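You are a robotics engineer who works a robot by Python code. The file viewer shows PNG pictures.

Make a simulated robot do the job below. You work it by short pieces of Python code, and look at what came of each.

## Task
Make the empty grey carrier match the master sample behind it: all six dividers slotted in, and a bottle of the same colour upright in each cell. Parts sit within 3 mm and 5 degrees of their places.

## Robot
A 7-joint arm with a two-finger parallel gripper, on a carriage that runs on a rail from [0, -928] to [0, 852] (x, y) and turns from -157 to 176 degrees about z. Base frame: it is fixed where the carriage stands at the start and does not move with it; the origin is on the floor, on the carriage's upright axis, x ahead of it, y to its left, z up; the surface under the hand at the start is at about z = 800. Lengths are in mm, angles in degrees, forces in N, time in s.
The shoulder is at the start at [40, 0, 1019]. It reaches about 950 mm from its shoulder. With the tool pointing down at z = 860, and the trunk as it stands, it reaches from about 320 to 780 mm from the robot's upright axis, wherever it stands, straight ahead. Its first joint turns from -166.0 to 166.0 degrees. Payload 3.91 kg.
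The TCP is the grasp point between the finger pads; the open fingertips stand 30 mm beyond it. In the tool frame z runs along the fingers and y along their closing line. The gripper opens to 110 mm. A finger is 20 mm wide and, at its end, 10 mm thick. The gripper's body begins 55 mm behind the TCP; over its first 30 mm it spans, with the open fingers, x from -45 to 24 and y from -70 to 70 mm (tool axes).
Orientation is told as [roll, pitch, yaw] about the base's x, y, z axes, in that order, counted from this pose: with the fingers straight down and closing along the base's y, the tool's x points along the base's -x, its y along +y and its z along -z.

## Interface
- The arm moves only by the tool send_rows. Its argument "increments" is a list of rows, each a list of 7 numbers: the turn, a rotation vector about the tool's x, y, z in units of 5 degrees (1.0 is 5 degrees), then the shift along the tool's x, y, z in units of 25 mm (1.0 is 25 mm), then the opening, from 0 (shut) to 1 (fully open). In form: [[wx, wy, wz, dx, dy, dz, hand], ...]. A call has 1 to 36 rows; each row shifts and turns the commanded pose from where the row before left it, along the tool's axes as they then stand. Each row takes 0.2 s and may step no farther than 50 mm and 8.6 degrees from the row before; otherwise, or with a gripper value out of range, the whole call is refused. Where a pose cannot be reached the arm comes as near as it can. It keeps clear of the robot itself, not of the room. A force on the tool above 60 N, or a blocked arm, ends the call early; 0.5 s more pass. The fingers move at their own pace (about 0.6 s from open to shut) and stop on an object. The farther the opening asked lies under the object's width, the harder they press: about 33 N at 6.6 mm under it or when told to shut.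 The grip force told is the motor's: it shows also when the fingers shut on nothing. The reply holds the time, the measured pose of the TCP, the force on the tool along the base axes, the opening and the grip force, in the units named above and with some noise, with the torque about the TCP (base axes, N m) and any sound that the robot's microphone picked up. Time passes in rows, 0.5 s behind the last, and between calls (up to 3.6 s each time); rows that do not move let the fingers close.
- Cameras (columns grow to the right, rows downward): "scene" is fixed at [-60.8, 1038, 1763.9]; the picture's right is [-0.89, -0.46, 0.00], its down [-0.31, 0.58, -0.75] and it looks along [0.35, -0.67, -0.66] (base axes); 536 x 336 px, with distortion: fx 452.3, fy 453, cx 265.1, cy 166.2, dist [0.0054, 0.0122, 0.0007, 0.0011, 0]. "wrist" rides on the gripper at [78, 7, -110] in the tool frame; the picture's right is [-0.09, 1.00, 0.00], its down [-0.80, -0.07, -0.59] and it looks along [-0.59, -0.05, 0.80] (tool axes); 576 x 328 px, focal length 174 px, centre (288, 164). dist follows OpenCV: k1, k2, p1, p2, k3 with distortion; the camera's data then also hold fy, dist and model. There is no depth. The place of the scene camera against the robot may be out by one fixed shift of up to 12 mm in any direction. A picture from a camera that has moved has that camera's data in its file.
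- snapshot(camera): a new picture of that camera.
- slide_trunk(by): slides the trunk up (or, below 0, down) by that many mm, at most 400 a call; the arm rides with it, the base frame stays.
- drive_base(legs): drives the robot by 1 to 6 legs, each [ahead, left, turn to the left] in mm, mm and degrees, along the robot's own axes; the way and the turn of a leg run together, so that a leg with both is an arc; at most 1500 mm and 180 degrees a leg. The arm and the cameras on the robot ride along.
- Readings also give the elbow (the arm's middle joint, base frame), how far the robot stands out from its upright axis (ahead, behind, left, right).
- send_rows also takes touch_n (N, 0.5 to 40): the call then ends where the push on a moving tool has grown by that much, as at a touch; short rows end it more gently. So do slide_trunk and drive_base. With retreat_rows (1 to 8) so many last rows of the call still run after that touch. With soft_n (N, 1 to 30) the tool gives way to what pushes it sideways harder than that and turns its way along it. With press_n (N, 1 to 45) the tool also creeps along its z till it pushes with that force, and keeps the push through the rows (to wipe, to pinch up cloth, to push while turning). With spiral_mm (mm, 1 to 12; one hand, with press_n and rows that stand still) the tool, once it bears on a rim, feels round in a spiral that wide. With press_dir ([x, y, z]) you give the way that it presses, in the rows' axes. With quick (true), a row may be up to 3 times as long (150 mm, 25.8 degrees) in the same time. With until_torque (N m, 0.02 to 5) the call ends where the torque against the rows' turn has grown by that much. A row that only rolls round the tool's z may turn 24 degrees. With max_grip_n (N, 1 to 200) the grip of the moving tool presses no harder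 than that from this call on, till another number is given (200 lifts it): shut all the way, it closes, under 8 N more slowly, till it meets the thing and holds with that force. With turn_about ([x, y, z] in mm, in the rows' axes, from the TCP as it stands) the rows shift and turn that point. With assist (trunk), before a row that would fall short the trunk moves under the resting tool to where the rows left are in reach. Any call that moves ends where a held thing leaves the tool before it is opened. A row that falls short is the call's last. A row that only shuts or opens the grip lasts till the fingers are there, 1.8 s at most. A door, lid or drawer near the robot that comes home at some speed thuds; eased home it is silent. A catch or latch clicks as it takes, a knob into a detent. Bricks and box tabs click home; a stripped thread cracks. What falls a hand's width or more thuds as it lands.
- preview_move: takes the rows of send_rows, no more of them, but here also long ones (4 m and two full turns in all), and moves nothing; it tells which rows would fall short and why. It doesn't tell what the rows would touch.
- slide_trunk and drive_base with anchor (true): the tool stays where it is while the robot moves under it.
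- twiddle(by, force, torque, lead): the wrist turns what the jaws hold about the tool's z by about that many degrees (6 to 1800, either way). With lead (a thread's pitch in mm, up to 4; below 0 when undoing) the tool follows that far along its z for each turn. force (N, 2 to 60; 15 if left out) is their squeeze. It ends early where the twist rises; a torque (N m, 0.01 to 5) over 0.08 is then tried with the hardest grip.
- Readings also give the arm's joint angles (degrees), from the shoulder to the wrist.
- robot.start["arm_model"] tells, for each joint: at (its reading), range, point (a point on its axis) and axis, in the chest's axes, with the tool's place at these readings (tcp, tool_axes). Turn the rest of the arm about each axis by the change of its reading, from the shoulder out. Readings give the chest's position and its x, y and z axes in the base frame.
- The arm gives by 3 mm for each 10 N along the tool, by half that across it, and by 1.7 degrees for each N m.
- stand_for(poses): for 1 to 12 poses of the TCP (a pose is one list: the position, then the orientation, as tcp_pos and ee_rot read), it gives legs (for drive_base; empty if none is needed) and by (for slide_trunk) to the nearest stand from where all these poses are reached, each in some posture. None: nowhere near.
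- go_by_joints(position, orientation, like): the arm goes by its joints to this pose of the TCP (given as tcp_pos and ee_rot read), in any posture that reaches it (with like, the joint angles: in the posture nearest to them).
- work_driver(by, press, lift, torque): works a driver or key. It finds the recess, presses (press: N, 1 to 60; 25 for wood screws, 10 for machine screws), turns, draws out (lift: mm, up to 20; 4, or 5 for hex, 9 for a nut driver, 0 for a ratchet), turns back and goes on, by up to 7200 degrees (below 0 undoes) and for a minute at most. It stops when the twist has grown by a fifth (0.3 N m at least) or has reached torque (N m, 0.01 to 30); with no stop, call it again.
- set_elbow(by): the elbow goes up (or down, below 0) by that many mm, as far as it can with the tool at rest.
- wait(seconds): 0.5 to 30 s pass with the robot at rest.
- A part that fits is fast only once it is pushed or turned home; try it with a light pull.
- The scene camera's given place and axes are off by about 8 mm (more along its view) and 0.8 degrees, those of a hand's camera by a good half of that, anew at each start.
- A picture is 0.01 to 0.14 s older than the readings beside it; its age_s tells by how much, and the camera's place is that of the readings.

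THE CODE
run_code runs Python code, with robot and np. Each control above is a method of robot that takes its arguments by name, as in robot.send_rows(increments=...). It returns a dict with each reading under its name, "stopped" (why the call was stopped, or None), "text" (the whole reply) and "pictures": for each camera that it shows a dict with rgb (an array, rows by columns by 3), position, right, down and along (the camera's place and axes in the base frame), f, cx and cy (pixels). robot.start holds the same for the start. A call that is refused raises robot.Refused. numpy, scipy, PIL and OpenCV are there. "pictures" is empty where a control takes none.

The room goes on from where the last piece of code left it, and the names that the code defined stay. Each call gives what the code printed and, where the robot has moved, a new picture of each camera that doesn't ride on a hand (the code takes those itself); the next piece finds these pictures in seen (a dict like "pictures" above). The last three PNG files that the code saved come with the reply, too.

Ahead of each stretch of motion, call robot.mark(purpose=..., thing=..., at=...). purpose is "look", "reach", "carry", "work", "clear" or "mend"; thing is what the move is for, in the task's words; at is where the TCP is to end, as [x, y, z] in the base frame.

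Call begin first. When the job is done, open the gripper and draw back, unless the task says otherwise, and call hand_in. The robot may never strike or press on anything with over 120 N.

Request:
begin()

```text
The code runs in /workdir/runs/start0.
t: 0.0
tcp_pos: [360.5, -280.0, 1137.6]
ee_rot: [0.0, 0.1, 0.0]
wrist_force: [-0.4, -1.1, 0.1]
wrist_torque: [0.03, 0.02, -0.02]
width: 109.8
grasp_force: 0.1
joint angles: [32.5, 4.5, -9.1, 99.7, 0.7, 75.9, -41.7]
elbow: [95.9, -41.4, 1393.7]
trunk travel left (down, up): [-464.0, 126.0]
robot x, y, heading: [3.8, -0.1, 0.0]
stands out: [416.0, 209.0, 1062.0, 1138.0]
chest position: [-0.0, -0.2, 1018.3]
chest axes: [[1.0, 0.0, 0.0], [0.0, 1.0, 0.0], [0.0, 0.0, 1.0]]
at 0 s; pictures: scene
```

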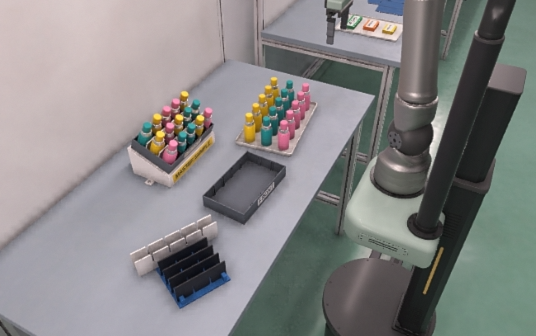

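```python
import numpy as np, cv2, json
from PIL import Image
print({k:(v if k not in('pictures',) else None) for k,v in robot.start.items()})
p=robot.start['pictures']['scene']
print({k:v for k,v in p.items() if k!='rgb'})
Image.fromarray(p['rgb']).resize((536*3,336*3),Image.LANCZOS).save('s0.png')
w=robot.snapshot(camera='wrist')
print({k:v for k,v in w.items() if k!='pictures'})
p=w['pictures']['wrist']
print({k:v for k,v in p.items() if k!='rgb'})
Image.fromarray(p['rgb']).resize((576*3,328*3),Image.LANCZOS).save('w0.png')
```

```text
{'stopped': None, 'text': 't: 0.0\ntcp_pos: [360.5, -280.0, 1137.6]\nee_rot: [0.0, 0.1, 0.0]\nwrist_force: [-0.4, -1.1, 0.1]\nwrist_torque: [0.03, 0.02, -0.02]\nwidth: 109.8\ngrasp_force: 0.1\njoint angles: [32.5, 4.5, -9.1, 99.7, 0.7, 75.9, -41.7]\nelbow: [95.9, -41.4, 1393.7]\ntrunk travel left (down, up): [-464.0, 126.0]\nrobot x, y, heading: [3.8, -0.1, 0.0]\nstands out: [416.0, 209.0, 1062.0, 1138.0]\nchest position: [-0.0, -0.2, 1018.3]\nchest axes: [[1.0, 0.0, 0.0], [0.0, 1.0, 0.0], [0.0, 0.0, 1.0]]', 't': 0.0, 'tcp_pos': [360.5, -280.0, 1137.6], 'ee_rot': [0.0, 0.1, 0.0], 'wrist_force': [-0.4, -1.1, 0.1], 'wrist_torque': [0.03, 0.02, -0.02], 'width': 109.8, 'grasp_force': 0.1, 'joint angles': [32.5, 4.5, -9.1, 99.7, 0.7, 75.9, -41.7], 'elbow': [95.9, -41.4, 1393.7], 'trunk travel left (down, up)': [-464.0, 126.0], 'robot x, y, heading': [3.8, -0.1, 0.0], 'stands out': [416.0, 209.0, 1062.0, 1138.0], 'chest position': [-0.0, -0.2, 1018.3], 'chest axes': [[1.0, 0.0, 0.0], [0.0, 1.0, 0.0], [0.0, 0.0, 1.0]], 'pictures': None, 'arm_model': {'at': [32.48, 4.5, -9.11, 99.65, 0.74, 75.9, -41.73], 'range': [[-164.0, 164.0], [-84.0, 118.0], [-147.0, 147.0], [2.0, 147.0], [-164.0, 164.0], [-115.0, 115.0], [-172.0, 172.0]], 'point': [[40.0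, 0.0, -160.0], [40.0, 0.0, 0.0], [47.5, -4.8, 113.6], [93.3, -41.0, 375.9], [183.9, -121.2, 384.5], [361.1, -279.2, 324.9], [361.1, -279.2, 254.9]], 'axis': [[0.0, 0.0, -1.0], [0.5369, 0.8436, 0.0], [0.0661, -0.0421, 0.9969], [0.6633, 0.7482, -0.0124], [0.7238, -0.6457, -0.2435], [0.6657, 0.7462, 0.0001], [0.0001, 0.0, -1.0]], 'slides': [False, False, False, False, False, False, False], 'tcp': [361.1, -279.2, 119.9], 'tool_axes': [[-1.0, 0.0001, -0.0001], [0.0001, 1.0, 0.0], [0.0001, 0.0, -1.0]]}}
{'position': array([ -60.8, 1038. , 1763.9]), 'right': array([-0.8856, -0.4645,  0.    ]), 'down': array([-0.3055,  0.5826, -0.7532]), 'along': array([ 0.3498, -0.667 , -0.6578]), 'f': 452.3, 'cx': 265.1, 'cy': 166.2, 'fy': 453.0, 'dist': array([0.0054, 0.0122, 0.0007, 0.0011, 0.    ]), 'model': 'radial', 'age_s': 0.025}
{'stopped': None, 'text': 'taken', 'taken': ''}
{'position': array([ 283.4, -272.5, 1248.5]), 'right': array([ 8.89e-02,  9.96e-01, -9.00e-04]), 'down': array([ 0.8015, -0.071 ,  0.5938]), 'along': array([ 0.5913, -0.0535, -0.8047]), 'f': 174.1, 'cx': 288.0, 'cy': 164.0, 'age_s': 0.04}
at 0 s; pictures: s0.png, w0.png
```

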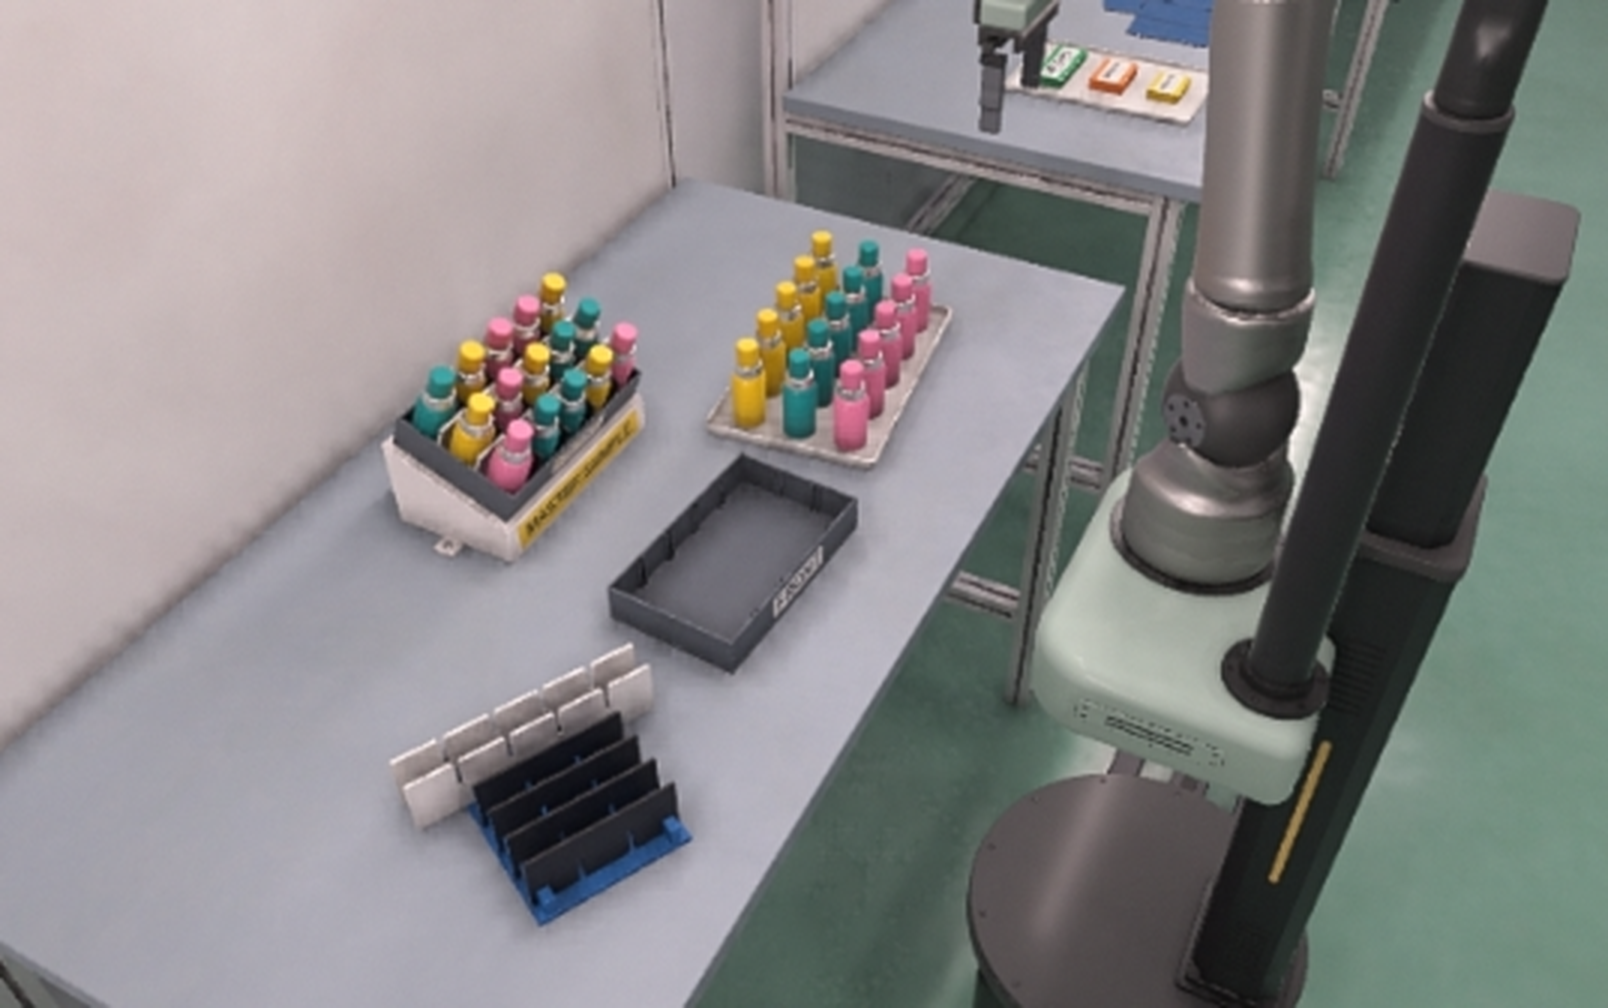

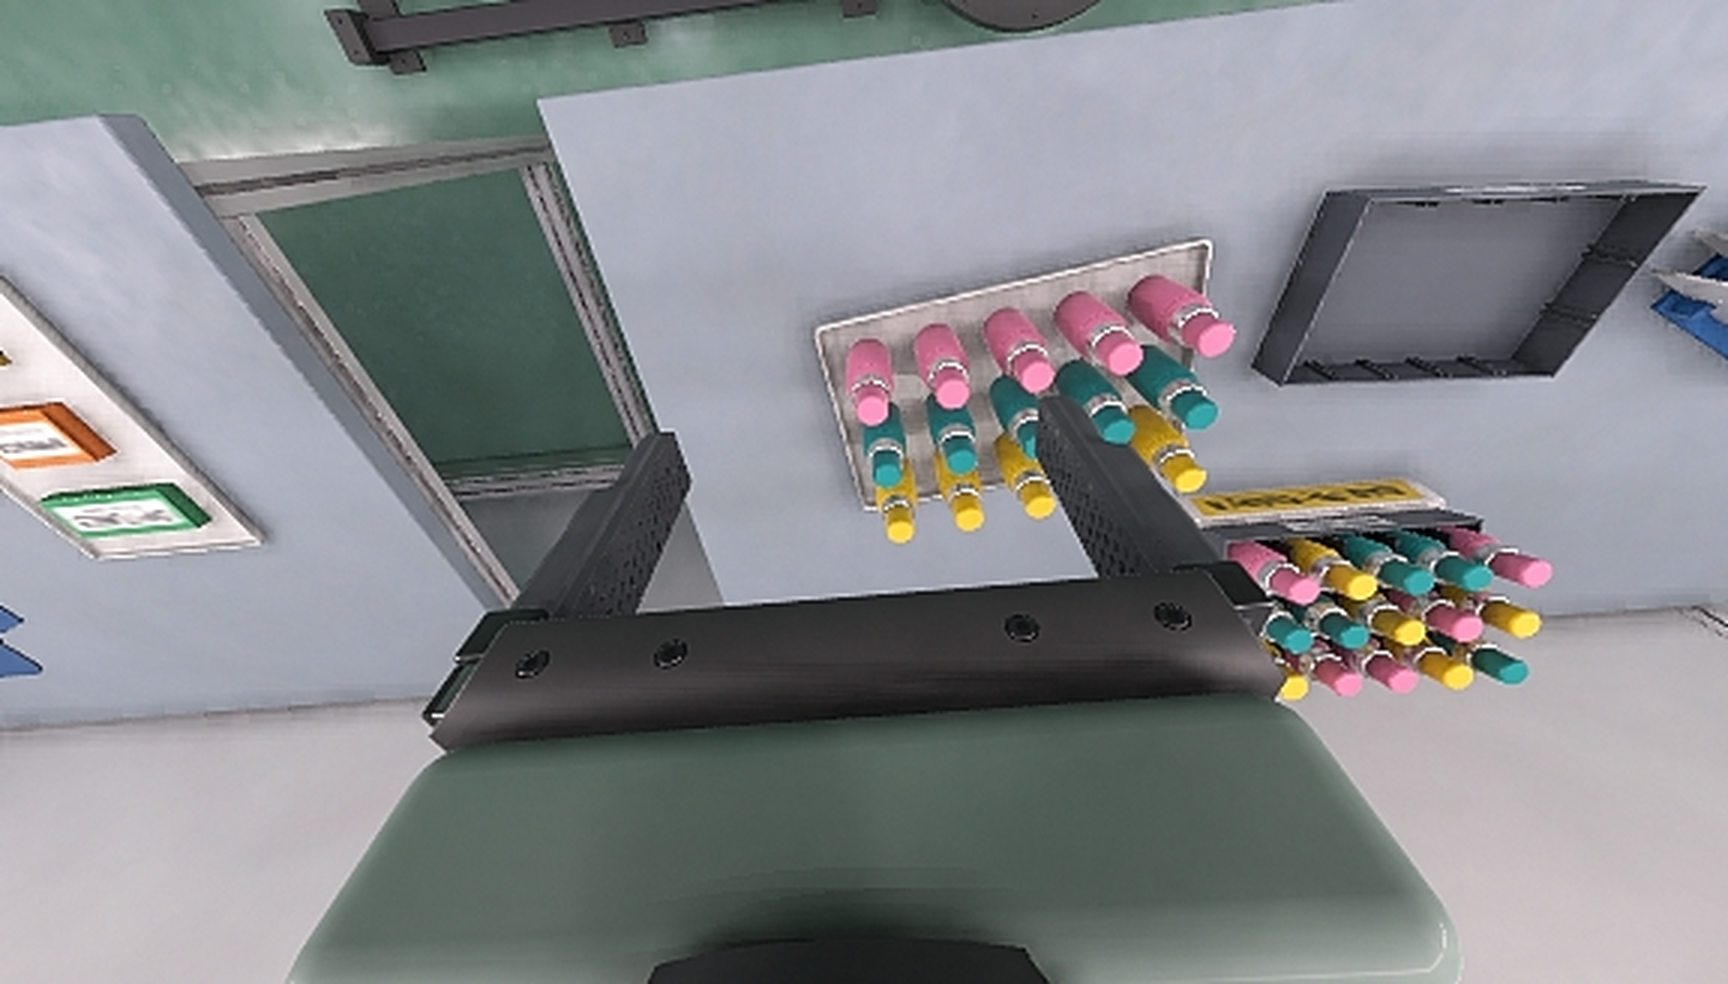

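```python
from scipy.spatial.transform import Rotation as Rot
from scipy.optimize import least_squares
import pickle
def snap(cam,n=6):
    ims=[];p=None
    for i in range(n):
        p=robot.snapshot(camera=cam)['pictures'][cam]
        ims.append(p['rgb'].astype(np.float32))
    q=dict(p); q['rgb']=np.clip(np.mean(ims,0)+0.5,0,255).astype(np.uint8); q['f32']=np.mean(ims,0); q['std']=np.std(ims,0).mean()
    return q
def crop(p,box,s,name,gamma=1.0,grid=True):
    im=p['f32'] if 'f32' in p else p['rgb'].astype(np.float32)
    x0,y0,x1,y1=box
    c=im[y0:y1,x0:x1]
    c=cv2.resize(c,None,fx=s,fy=s,interpolation=cv2.INTER_CUBIC)
    c=(np.clip(c/255,0,1)**gamma*255).astype(np.uint8).copy()
    if grid:
        st=10 if s>=5 else 20
        for x in range((x0+st-1)//st*st,x1,st):
            X=int((x-x0+0.5)*s); cv2.line(c,(X,0),(X,8),(255,0,0),1); cv2.putText(c,str(x),(X-12,20),cv2.FONT_HERSHEY_SIMPLEX,0.4,(255,0,0),1)
        for y in range((y0+st-1)//st*st,y1,st):
            Y=int((y-y0+0.5)*s); cv2.line(c,(0,Y),(8,Y),(255,0,0),1); cv2.putText(c,str(y),(10,Y+4),cv2.FONT_HERSHEY_SIMPLEX,0.4,(255,0,0),1)
    Image.fromarray(c).save(name)
S0=snap('scene',12); W0=snap('wrist',12)
print(S0['std'],W0['std'])
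crop(S0,(120,205,245,315),10,'a.png',0.7)
crop(S0,(195,140,295,230),12,'b.png',0.6)
crop(S0,(120,80,225,195),10,'c.png',0.8)
```

```text
0.71672004 4.929164
at 0 s; pictures: a.png, b.png, c.png
```

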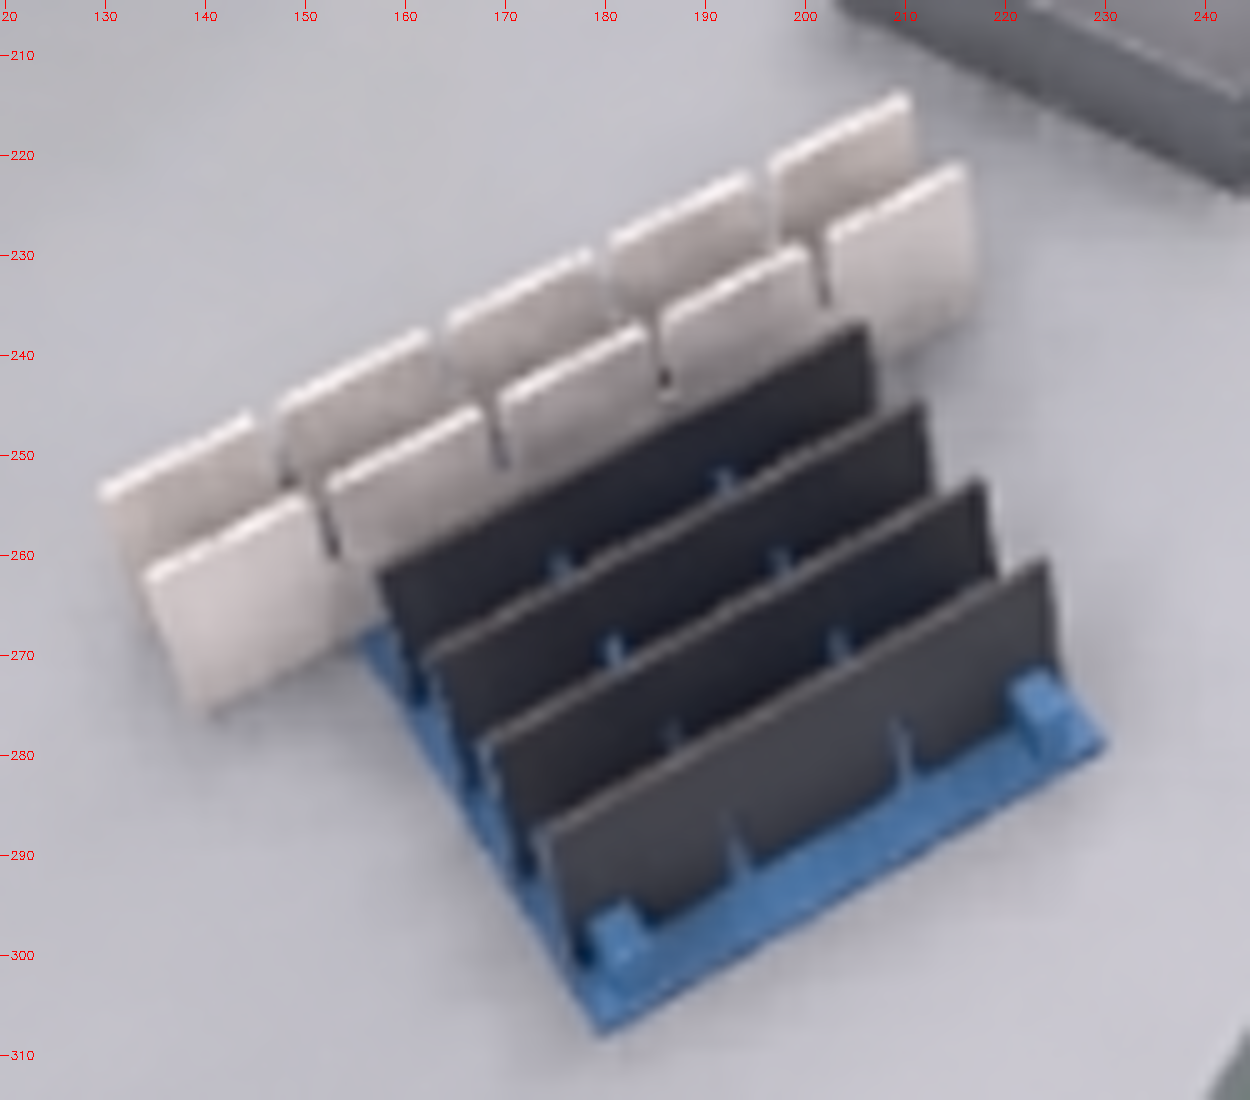

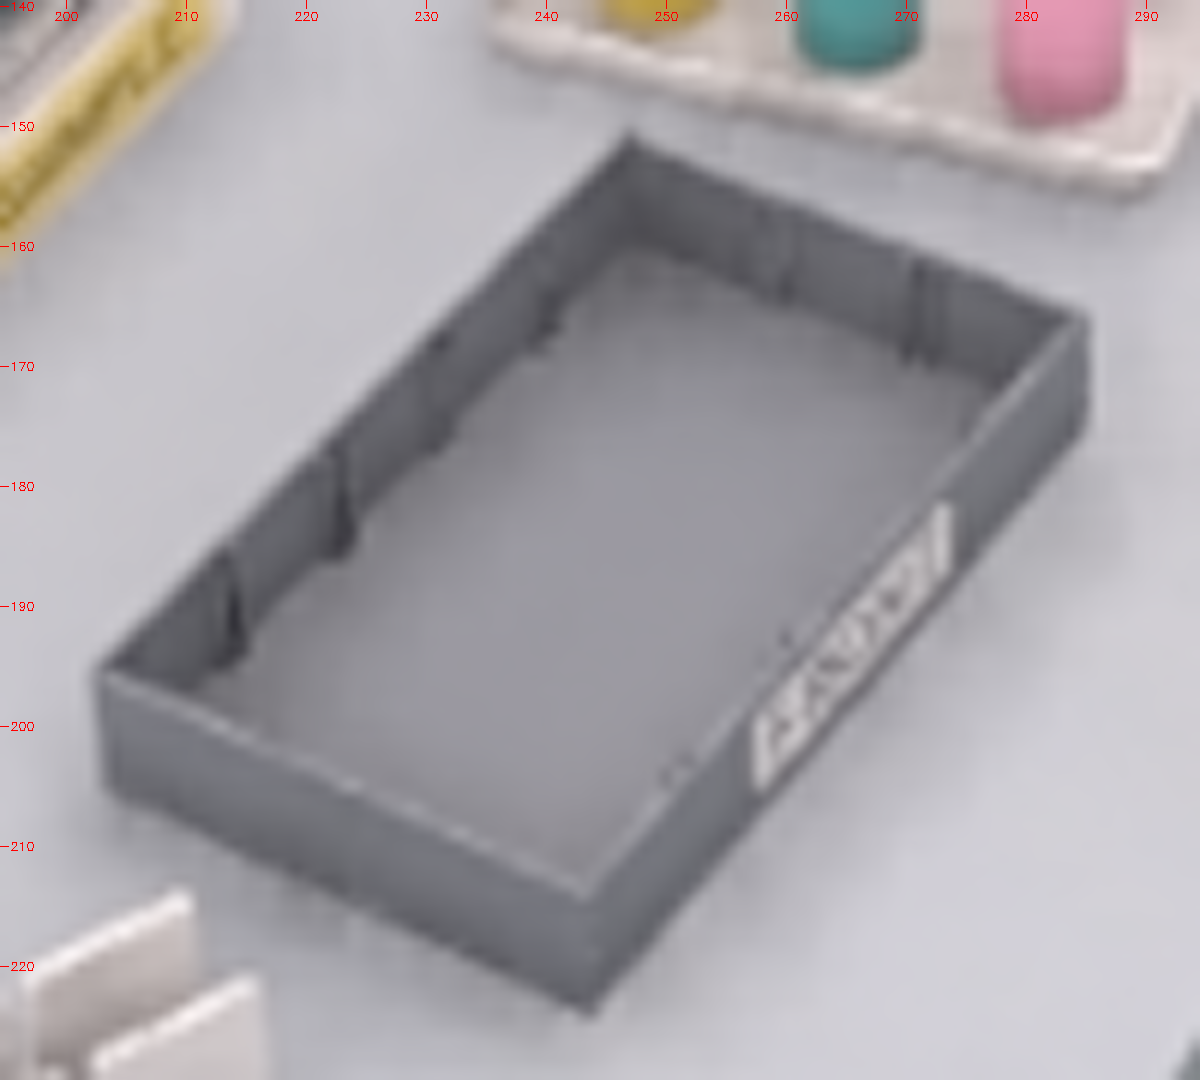

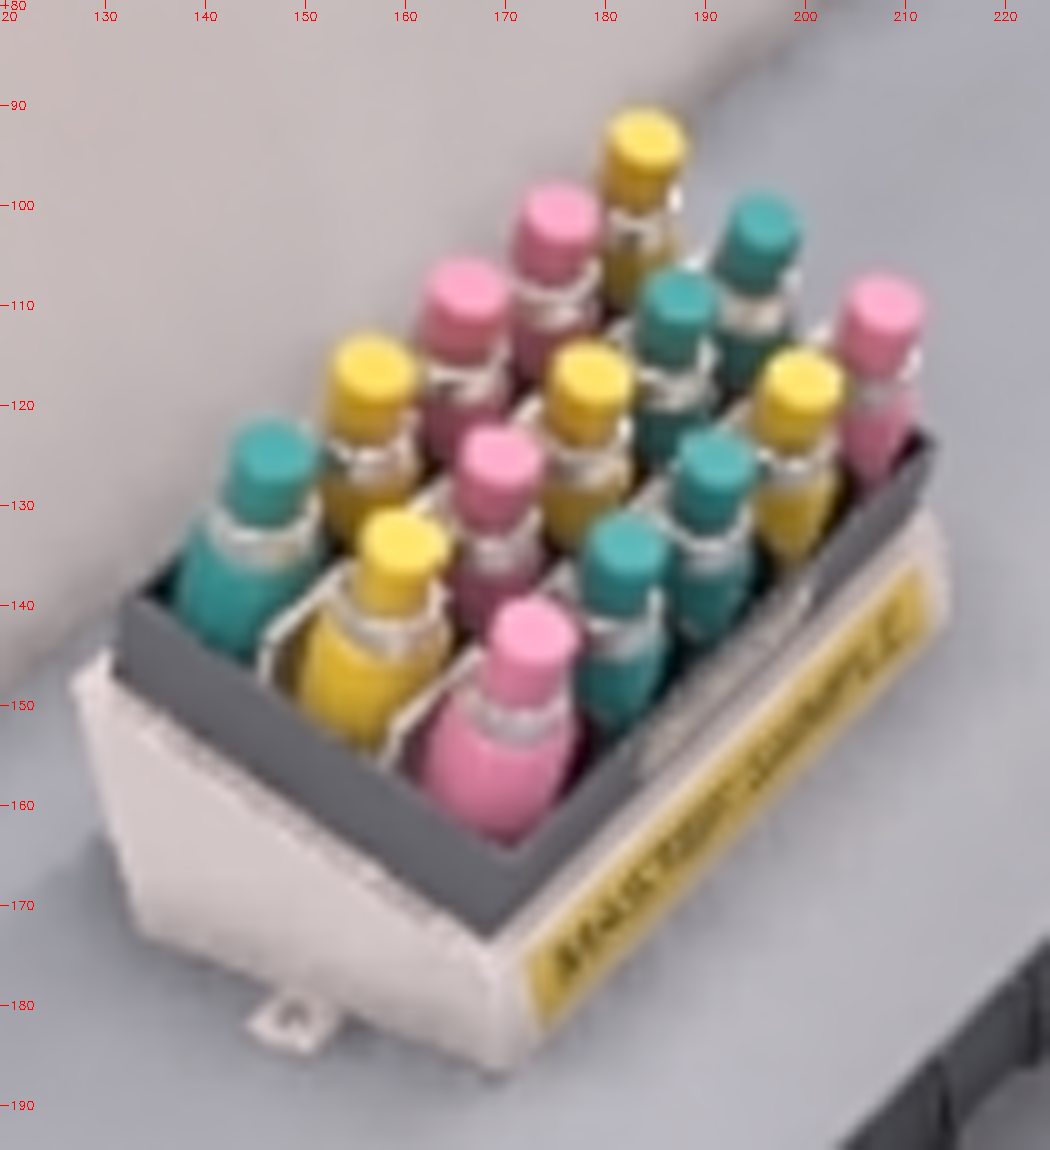

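```python
def ray(p,u,v):
    fy=p.get('fy',p['f'])
    if 'dist' in p:
        K=np.array([[p['f'],0,p['cx']],[0,fy,p['cy']],[0,0,1]])
        x,y=cv2.undistortPoints(np.array([[[u,v]]],float),K,np.array(p['dist'],float)).ravel()
    else: x=(u-p['cx'])/p['f']; y=(v-p['cy'])/fy
    d=x*np.array(p['right'])+y*np.array(p['down'])+np.array(p['along'])
    return np.array(p['position'],float),d/np.linalg.norm(d)
def onz(p,u,v,z):
    o,d=ray(p,u,v); return o+d*(z-o[2])/d[2]
def proj(p,P):
    P=np.atleast_2d(np.array(P,float))-p['position']
    x=P@p['right'];y=P@p['down'];z=P@p['along']
    x=x/z;y=y/z
    if 'dist' in p:
        k1,k2,p1,p2,k3=p['dist'];r2=x*x+y*y;g=1+k1*r2+k2*r2**2+k3*r2**3
        x,y=x*g+2*p1*x*y+p2*(r2+2*x*x),y*g+p1*(r2+2*y*y)+2*p2*x*y
    return np.stack([p['cx']+p['f']*x,p['cy']+p.get('fy',p['f'])*y],1)
def tri(obs):
    A=np.zeros((3,3));b=np.zeros(3)
    rs=[ray(*o) for o in obs]
    for o,d in rs:
        M=np.eye(3)-np.outer(d,d);A+=M;b+=M@o
    X=np.linalg.solve(A,b)
    return X,[round(float(np.linalg.norm(np.cross(X-o,d))),1) for o,d in rs]
np.set_printoptions(precision=1,suppress=True,linewidth=160)
crop(W0,(405,45,576,145),9,'a.png',0.7)
crop(W0,(260,70,420,190),9,'b.png',0.9)
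crop(S0,(230,70,325,162),12,'c.png',0.9)
for n,(u,v) in dict(c1=(202.7,195),c2=(243,213.5),c3=(284.8,165.8),c4=(246.8,150.7)).items(): print(n,onz(S0,u,v,840))
for n,(u,v) in dict(c1=(203.3,205.5),c2=(243.4,224),c3=(284.8,175.5)).items(): print(n,onz(S0,u,v,800))
for n,(u,v) in dict(r1=(179.5,308),r2=(230,279),r3=(155.5,269)).items(): print(n,onz(S0,u,v,803))
for n,(u,v) in dict(w1a=(129.5,253.5),w1b=(210,214),w2a=(134,262),w2b=(215.5,221.3),k1a=(157.3,261.5),k1b=(205.5,237),k4a=(174.3,288.3),k4b=(224,260.5)).items(): print(n,onz(S0,u,v,855))
```

```text
c1 [531.8 297.1 840. ]
c2 [392.3 306.  840. ]
c3 [377.2  71.1 840. ]
c4 [518.2  61.3 840. ]
c1 [531.5 300.9 800. ]
c2 [391.  308.7 800. ]
c3 [375.8  71.2 800. ]
r1 [393. 611. 803.]
r2 [328.6 485.5 803. ]
r3 [513.4 548.2 803. ]
w1a [569.2 567.5 855. ]
w1b [463.7 361.3 855. ]
w2a [542.1 582.6 855. ]
w2b [436.2 376.7 855. ]
k1a [492.3 554.9 855. ]
k1b [430.  434.7 855. ]
k4a [409.5 597.7 855. ]
k4b [348.4 476.1 855. ]
at 0 s; pictures: a.png, b.png, c.png
```

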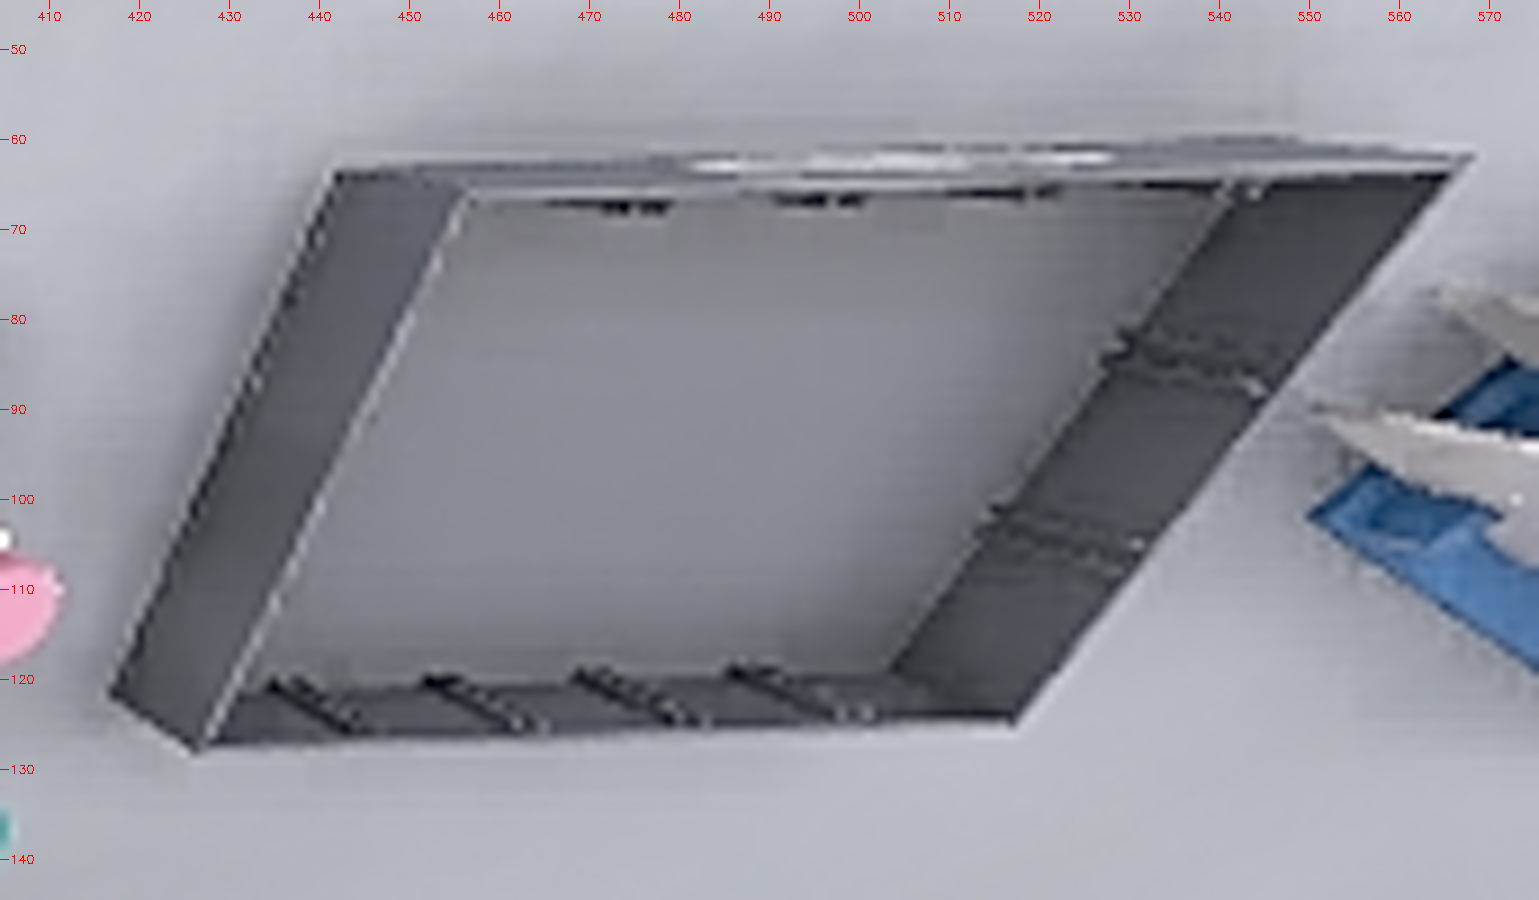

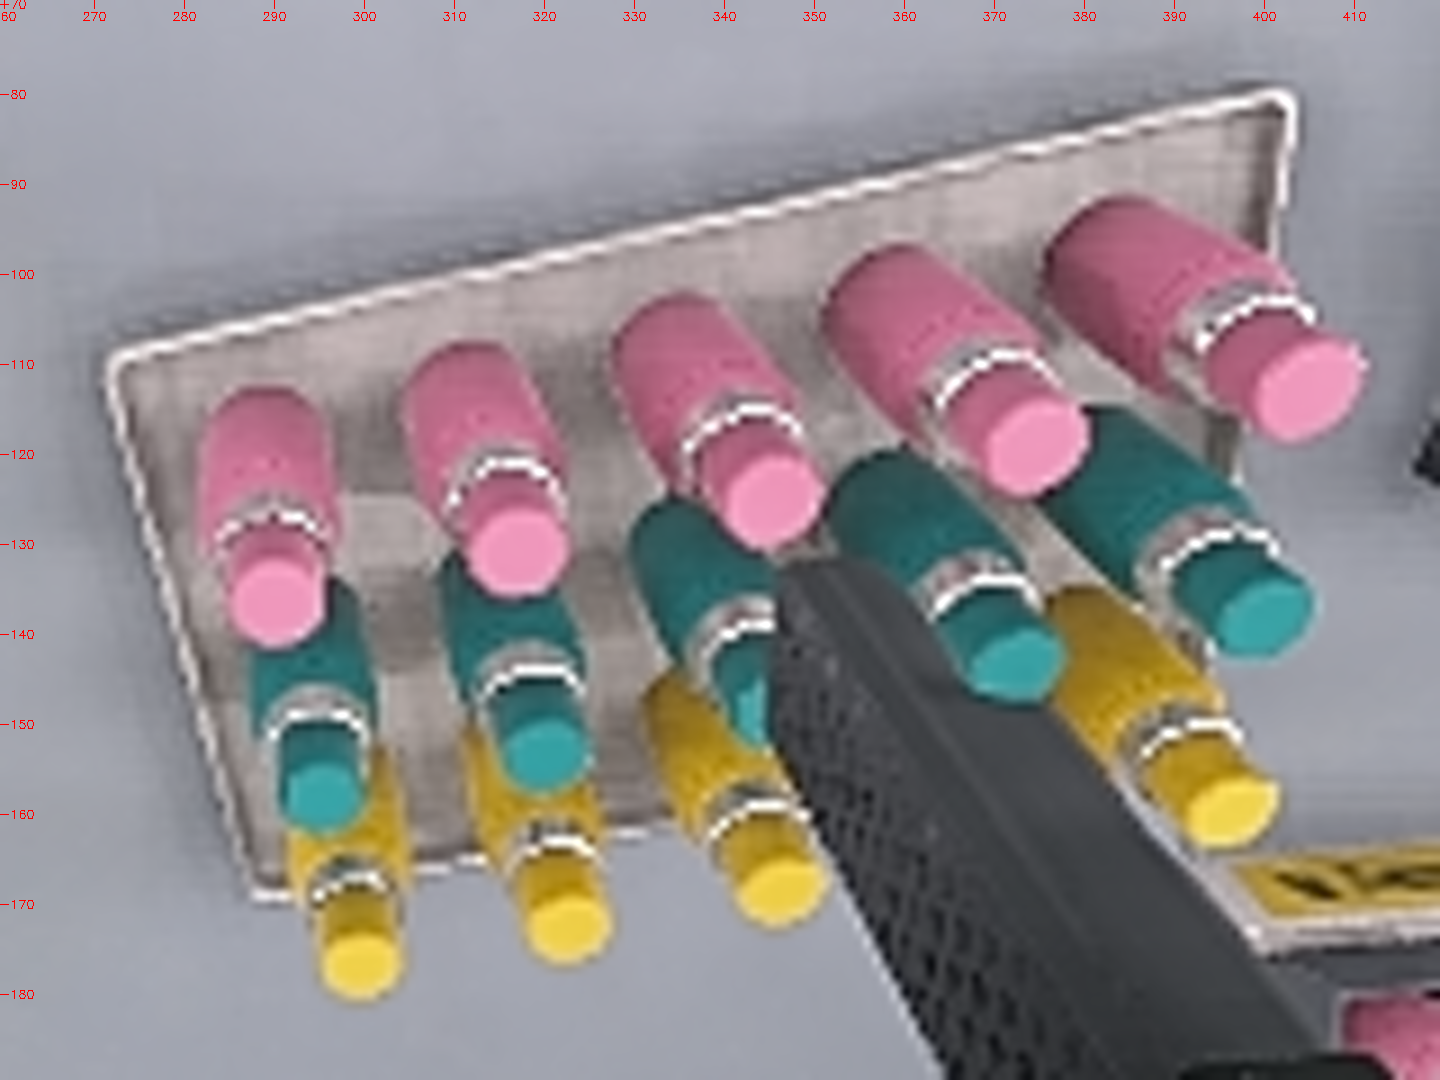

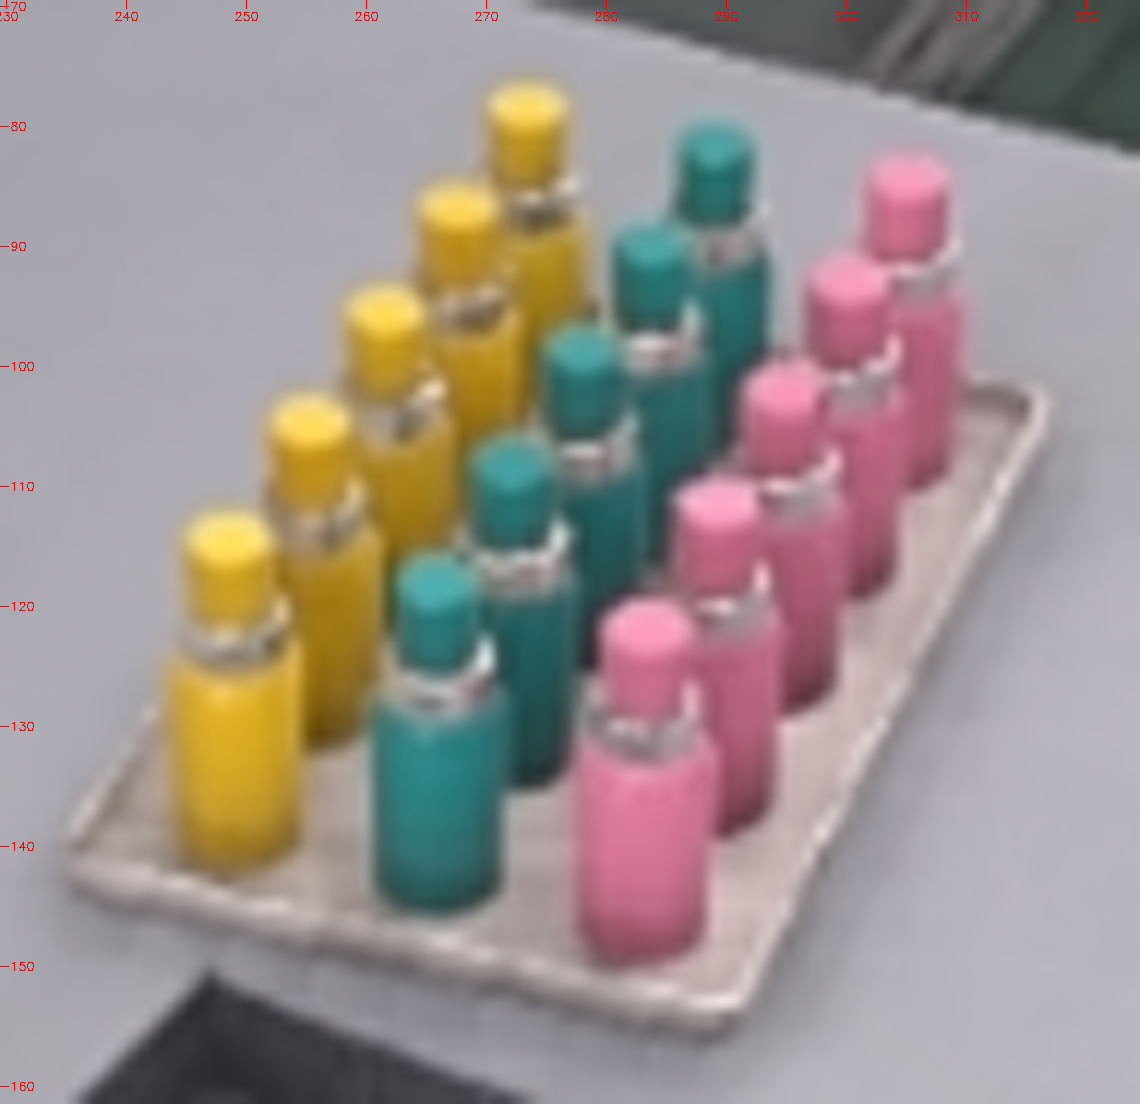

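```python
np.set_printoptions(precision=2,suppress=True,linewidth=160)
ps=[robot.snapshot(camera='wrist')['pictures']['wrist'] for i in range(5)]
for p in ps: print(p['position'],np.array2string(p['along'],precision=4),np.array2string(p['right'],precision=4))
print(tri([(S0,202.7,195),(W0,517.5,126)]),tri([(S0,243,213.5),(W0,568,61.8)]),tri([(S0,284.8,165.8),(W0,456,66.3)]),tri([(S0,246.8,150.7),(W0,426,128.5)]),sep='\n')
print(tri([(S0,284.8,175.5),(W0,441.5,63.5)]))
print('caps',tri([(S0,283.5,122),(W0,405,112.3)]),tri([(S0,305,84.8),(W0,290.3,136.5)]),tri([(S0,248.5,114.5),(W0,396,159.8)]),tri([(S0,273.5,78.5),(W0,299.7,176.7)]),sep='\n')
crop(W0,(130,120,440,260),5,'a.png',0.6)
crop(S0,(310,0,370,55),14,'b.png',0.7)
import inspect
print([m for m in dir(robot) if not m.startswith('_')])
```

```text
[ 283.4 -272.5 1248.5] [ 0.5913 -0.0535 -0.8047] [ 0.0889  0.996  -0.0009]
[ 283.4 -272.5 1248.5] [ 0.5913 -0.0535 -0.8047] [ 0.0889  0.996  -0.0009]
[ 283.4 -272.5 1248.5] [ 0.5913 -0.0535 -0.8047] [ 0.0889  0.996  -0.0009]
[ 283.4 -272.5 1248.5] [ 0.5913 -0.0535 -0.8047] [ 0.0889  0.996  -0.0009]
[ 283.4 -272.5 1248.5] [ 0.5913 -0.0535 -0.8047] [ 0.0889  0.996  -0.0009]
(array([526.9 , 295.86, 835.12]), [6.7, 6.7])
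(array([386.2 , 302.88, 834.26]), [8.1, 8.1])
(array([371.24,  70.79, 838.7 ]), [6.0, 6.0])
(array([511.52,  62.7 , 838.29]), [6.6, 6.6])
(array([370.58,  69.57, 797.56]), [5.9, 5.9])
caps
(array([434.95, -48.2 , 906.76]), [7.2, 7.2])
(array([ 464.68, -283.12,  911.99]), [6.1, 6.1])
(array([556.12, -32.11, 905.  ]), [7.9, 7.9])
(array([ 584.58, -269.12,  910.08]), [7.4, 7.4])
['Refused', 'start']
at 0 s; pictures: a.png, b.png
```

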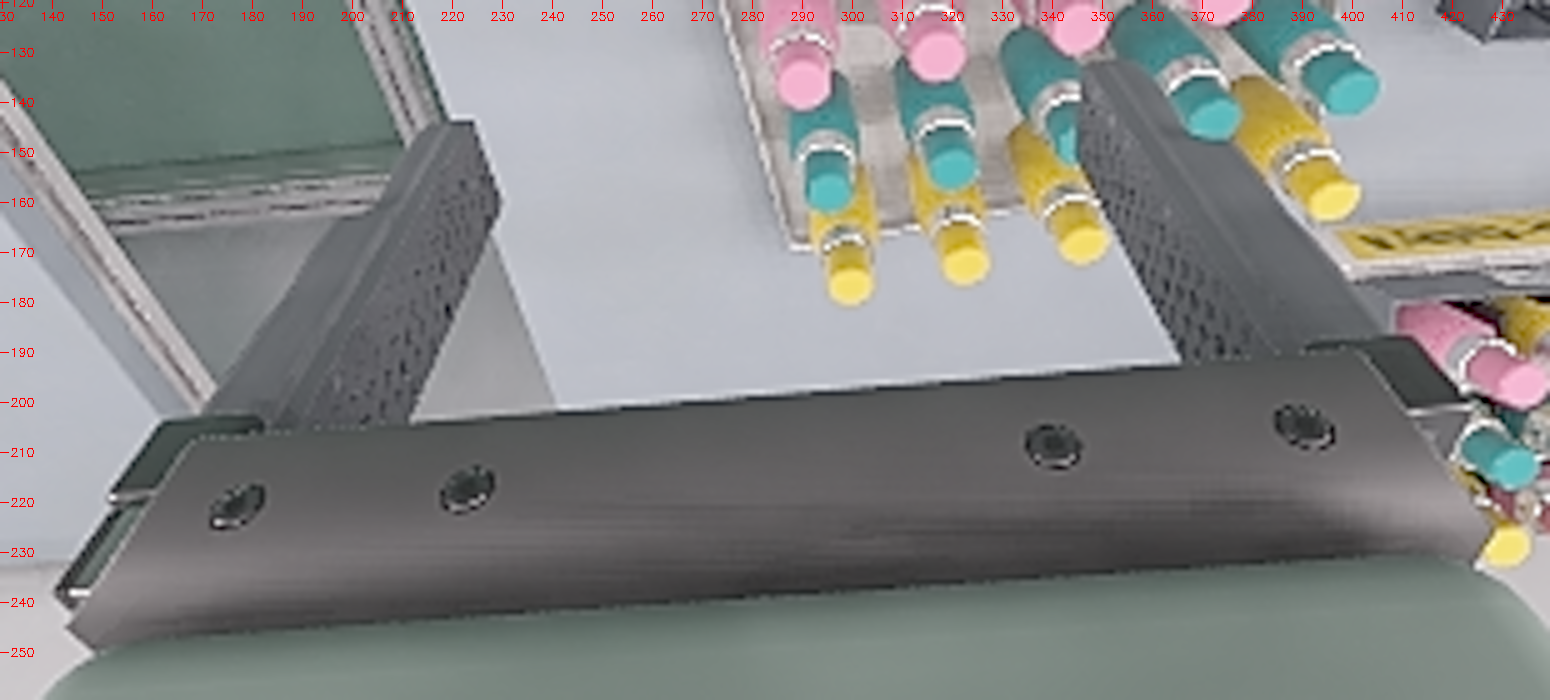

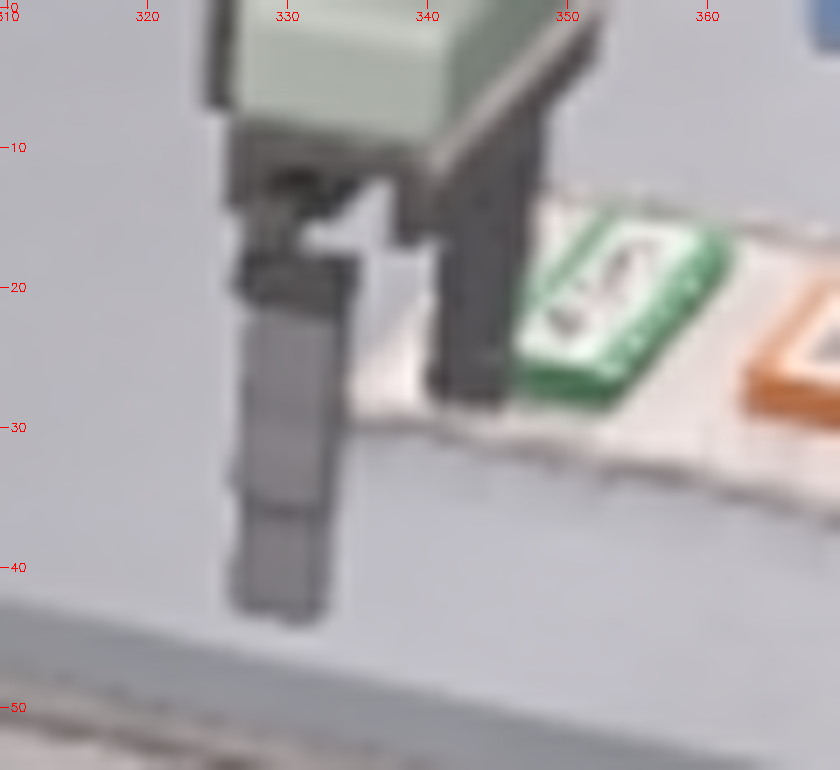

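```python
R0=np.diag([-1.,1.,-1.])
def Rof(rpy): return Rot.from_euler('xyz',rpy,degrees=True).as_matrix()@R0
def rpyof(R): return Rot.from_matrix(R@R0.T).as_euler('xyz',degrees=True)
def Ry(yaw): return Rof([0,0,yaw])
am=robot.start['arm_model']
CMD=dict(p=np.array([361.1,-279.4,1138.2]),R=Ry(0),g=1.0)
LOG=[]
def plan(wps,vmax=42,wmax=7.5,rad=30,acc=16,vend=None,start=None):
    """wps: list of (pos,R or yaw,opening mm[,vmax]); smooth path -> list of (p,R,g)"""
    st=start or CMD
    P=[st['p']];Rs=[st['R']];G=[st['g']];V=[]
    for w in wps:
        P.append(np.array(w[0],float)); r=w[1]
        Rs.append(Rs[-1] if r is None else (Ry(r) if np.isscalar(r) else r))
        G.append(G[-1] if w[2] is None else w[2]/110.); V.append(w[3] if len(w)>3 else vmax)
    rv=[Rot.from_matrix(R@Rs[0].T).as_rotvec() for R in Rs]
    X=np.array([np.r_[p,r,g] for p,r,g in zip(P,rv,G)])
    L=np.array([max(np.linalg.norm(X[i+1,:3]-X[i,:3]),np.degrees(np.linalg.norm(X[i+1,3:6]-X[i,3:6]))*vmax/wmax*0.5,1e-3) for i in range(len(X)-1)])
    pts=[X[0]];vv=[V[0]]
    def line(a,b,v):
        n=max(2,int(max(np.linalg.norm(b[:3]-a[:3]),np.degrees(np.linalg.norm(b[3:6]-a[3:6]))*3)/0.5))
        for t in np.linspace(0,1,n)[1:]: pts.append(a+(b-a)*t); vv.append(v)
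    cur=X[0]
    for i in range(1,len(X)):
        if i<len(X)-1:
            rr=rad[i-1] if hasattr(rad,'__len__') else rad
            r=min(rr,L[i-1]*0.5,L[i]*0.5)
            a=X[i]+(X[i-1]-X[i])*r/L[i-1]; b=X[i]+(X[i+1]-X[i])*r/L[i]
            line(cur,a,V[i-1])
            for t in np.linspace(0,1,max(3,int(4*r)))[1:]:
                pts.append((1-t)**2*a+2*t*(1-t)*X[i]+t*t*b); vv.append(min(V[i-1] if t<0.5 else V[i],vmax*0.8))
            cur=b
        else: line(cur,X[i],V[i-1])
    pts=np.array(pts);vv=np.array(vv)
    d=np.diff(pts,axis=0)
    ds=np.maximum(np.maximum(np.linalg.norm(d[:,:3],axis=1),np.degrees(np.linalg.norm(d[:,3:6],axis=1))*vmax/wmax),1e-6)
    v=vv.astype(float).copy(); v[0]=min(v[0],2); v[-1]=min(v[-1],2)
    for i in range(1,len(v)): v[i]=min(v[i],np.sqrt(v[i-1]**2+2*acc*ds[i-1]))
    for i in range(len(v)-2,-1,-1): v[i]=min(v[i],np.sqrt(v[i+1]**2+2*acc*0.7*ds[i]))
    T=np.r_[0,np.cumsum(ds/((v[1:]+v[:-1])/2))]
    n=max(1,int(np.ceil(T[-1])))
    out=[]
    for t in np.linspace(0,T[-1],n+1)[1:]:
        x=np.array([np.interp(t,T,pts[:,k]) for k in range(7)])
        out.append((x[:3],Rot.from_rotvec(x[3:6]).as_matrix()@Rs[0],float(np.clip(x[6],0,1))))
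    return out
def torows(seq):
    p,R=CMD['p'],CMD['R'];rows=[]
    for q,Q,g in seq:
        w=np.degrees(Rot.from_matrix(R.T@Q).as_rotvec())/5; t=R.T@(q-p)/25
        rows.append([float(a) for a in (*w,*t,g)]); p,R=q,Q
    return rows
def show(r):
    print('t',r['t'],'pos',r['tcp_pos'],'rot',r['ee_rot'],'F',r['wrist_force'],'T',r['wrist_torque'],'w',r['width'],'gf',r['grasp_force'],'stop',r['stopped'])
    known=('t:','tcp_pos','ee_rot','wrist_force','wrist_torque','width','grasp_force','joint angles','elbow','trunk travel','robot x','stands out','chest')
    ex=[l for l in r['text'].split('\n') if not l.startswith(known)]
    if ex: print('   ',ex)
def send(seq,quiet=False,**kw):
    rows=torows(seq)
    r=robot.send_rows(increments=rows,**kw)
    if r['stopped'] is None:
        CMD.update(p=seq[-1][0].copy(),R=seq[-1][1].copy(),g=seq[-1][2])
    else:
        CMD.update(p=np.array(r['tcp_pos'],float),R=Rof(r['ee_rot']),g=seq[-1][2])
    LOG.append((dict(CMD),{k:v for k,v in r.items() if k!='pictures'}))
    if not quiet: show(r); print('    cmd',CMD['p'],rpyof(CMD['R']),'rows',len(rows))
    return r
def move(wps,vmax=42,wmax=7.5,rad=30,acc=16,**kw): return send(plan(wps,vmax,wmax,rad,acc),**kw)
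# nominal camera-in-tool
Wc=np.stack([W0['right'],W0['down'],W0['along']],1)
seq=plan([((425,70,1000),25,70)])
print(len(seq)); print(robot.preview_move(increments=torows(seq))['text'])
robot.mark(purpose='reach',thing='first long white divider',at=[425,70,1000])
r=send(seq); print(r['joint angles'],r['chest position'], list(r['pictures']))
W1=snap('wrist',10); print(W1['position'],W1['along'])
crop(W1,(0,0,576,328),3,'a.png',0.8)
```

```text
12
every row is in reach
t 3.0 pos [425.2, 70.4, 1000.0] rot [0.0, -0.1, 24.9] F [-0.6, 1.5, -1.2] T [-0.01, 0.0, 0.0] w 70.4 gf 0.0 stop None
    ["joints allow a turn about the tool's z of: [190.0, -160.0]"]
    cmd [ 425.   70. 1000.] [ 0.  0. 25.] rows 12
[4.3, 6.7, 15.6, 120.6, -2.2, 52.9, -12.3] [-0.0, -0.2, 1018.3] []
[ 349.9   43.3 1110.6] [ 0.56  0.2  -0.8 ]
at 3 s; pictures: scene, a.png
```

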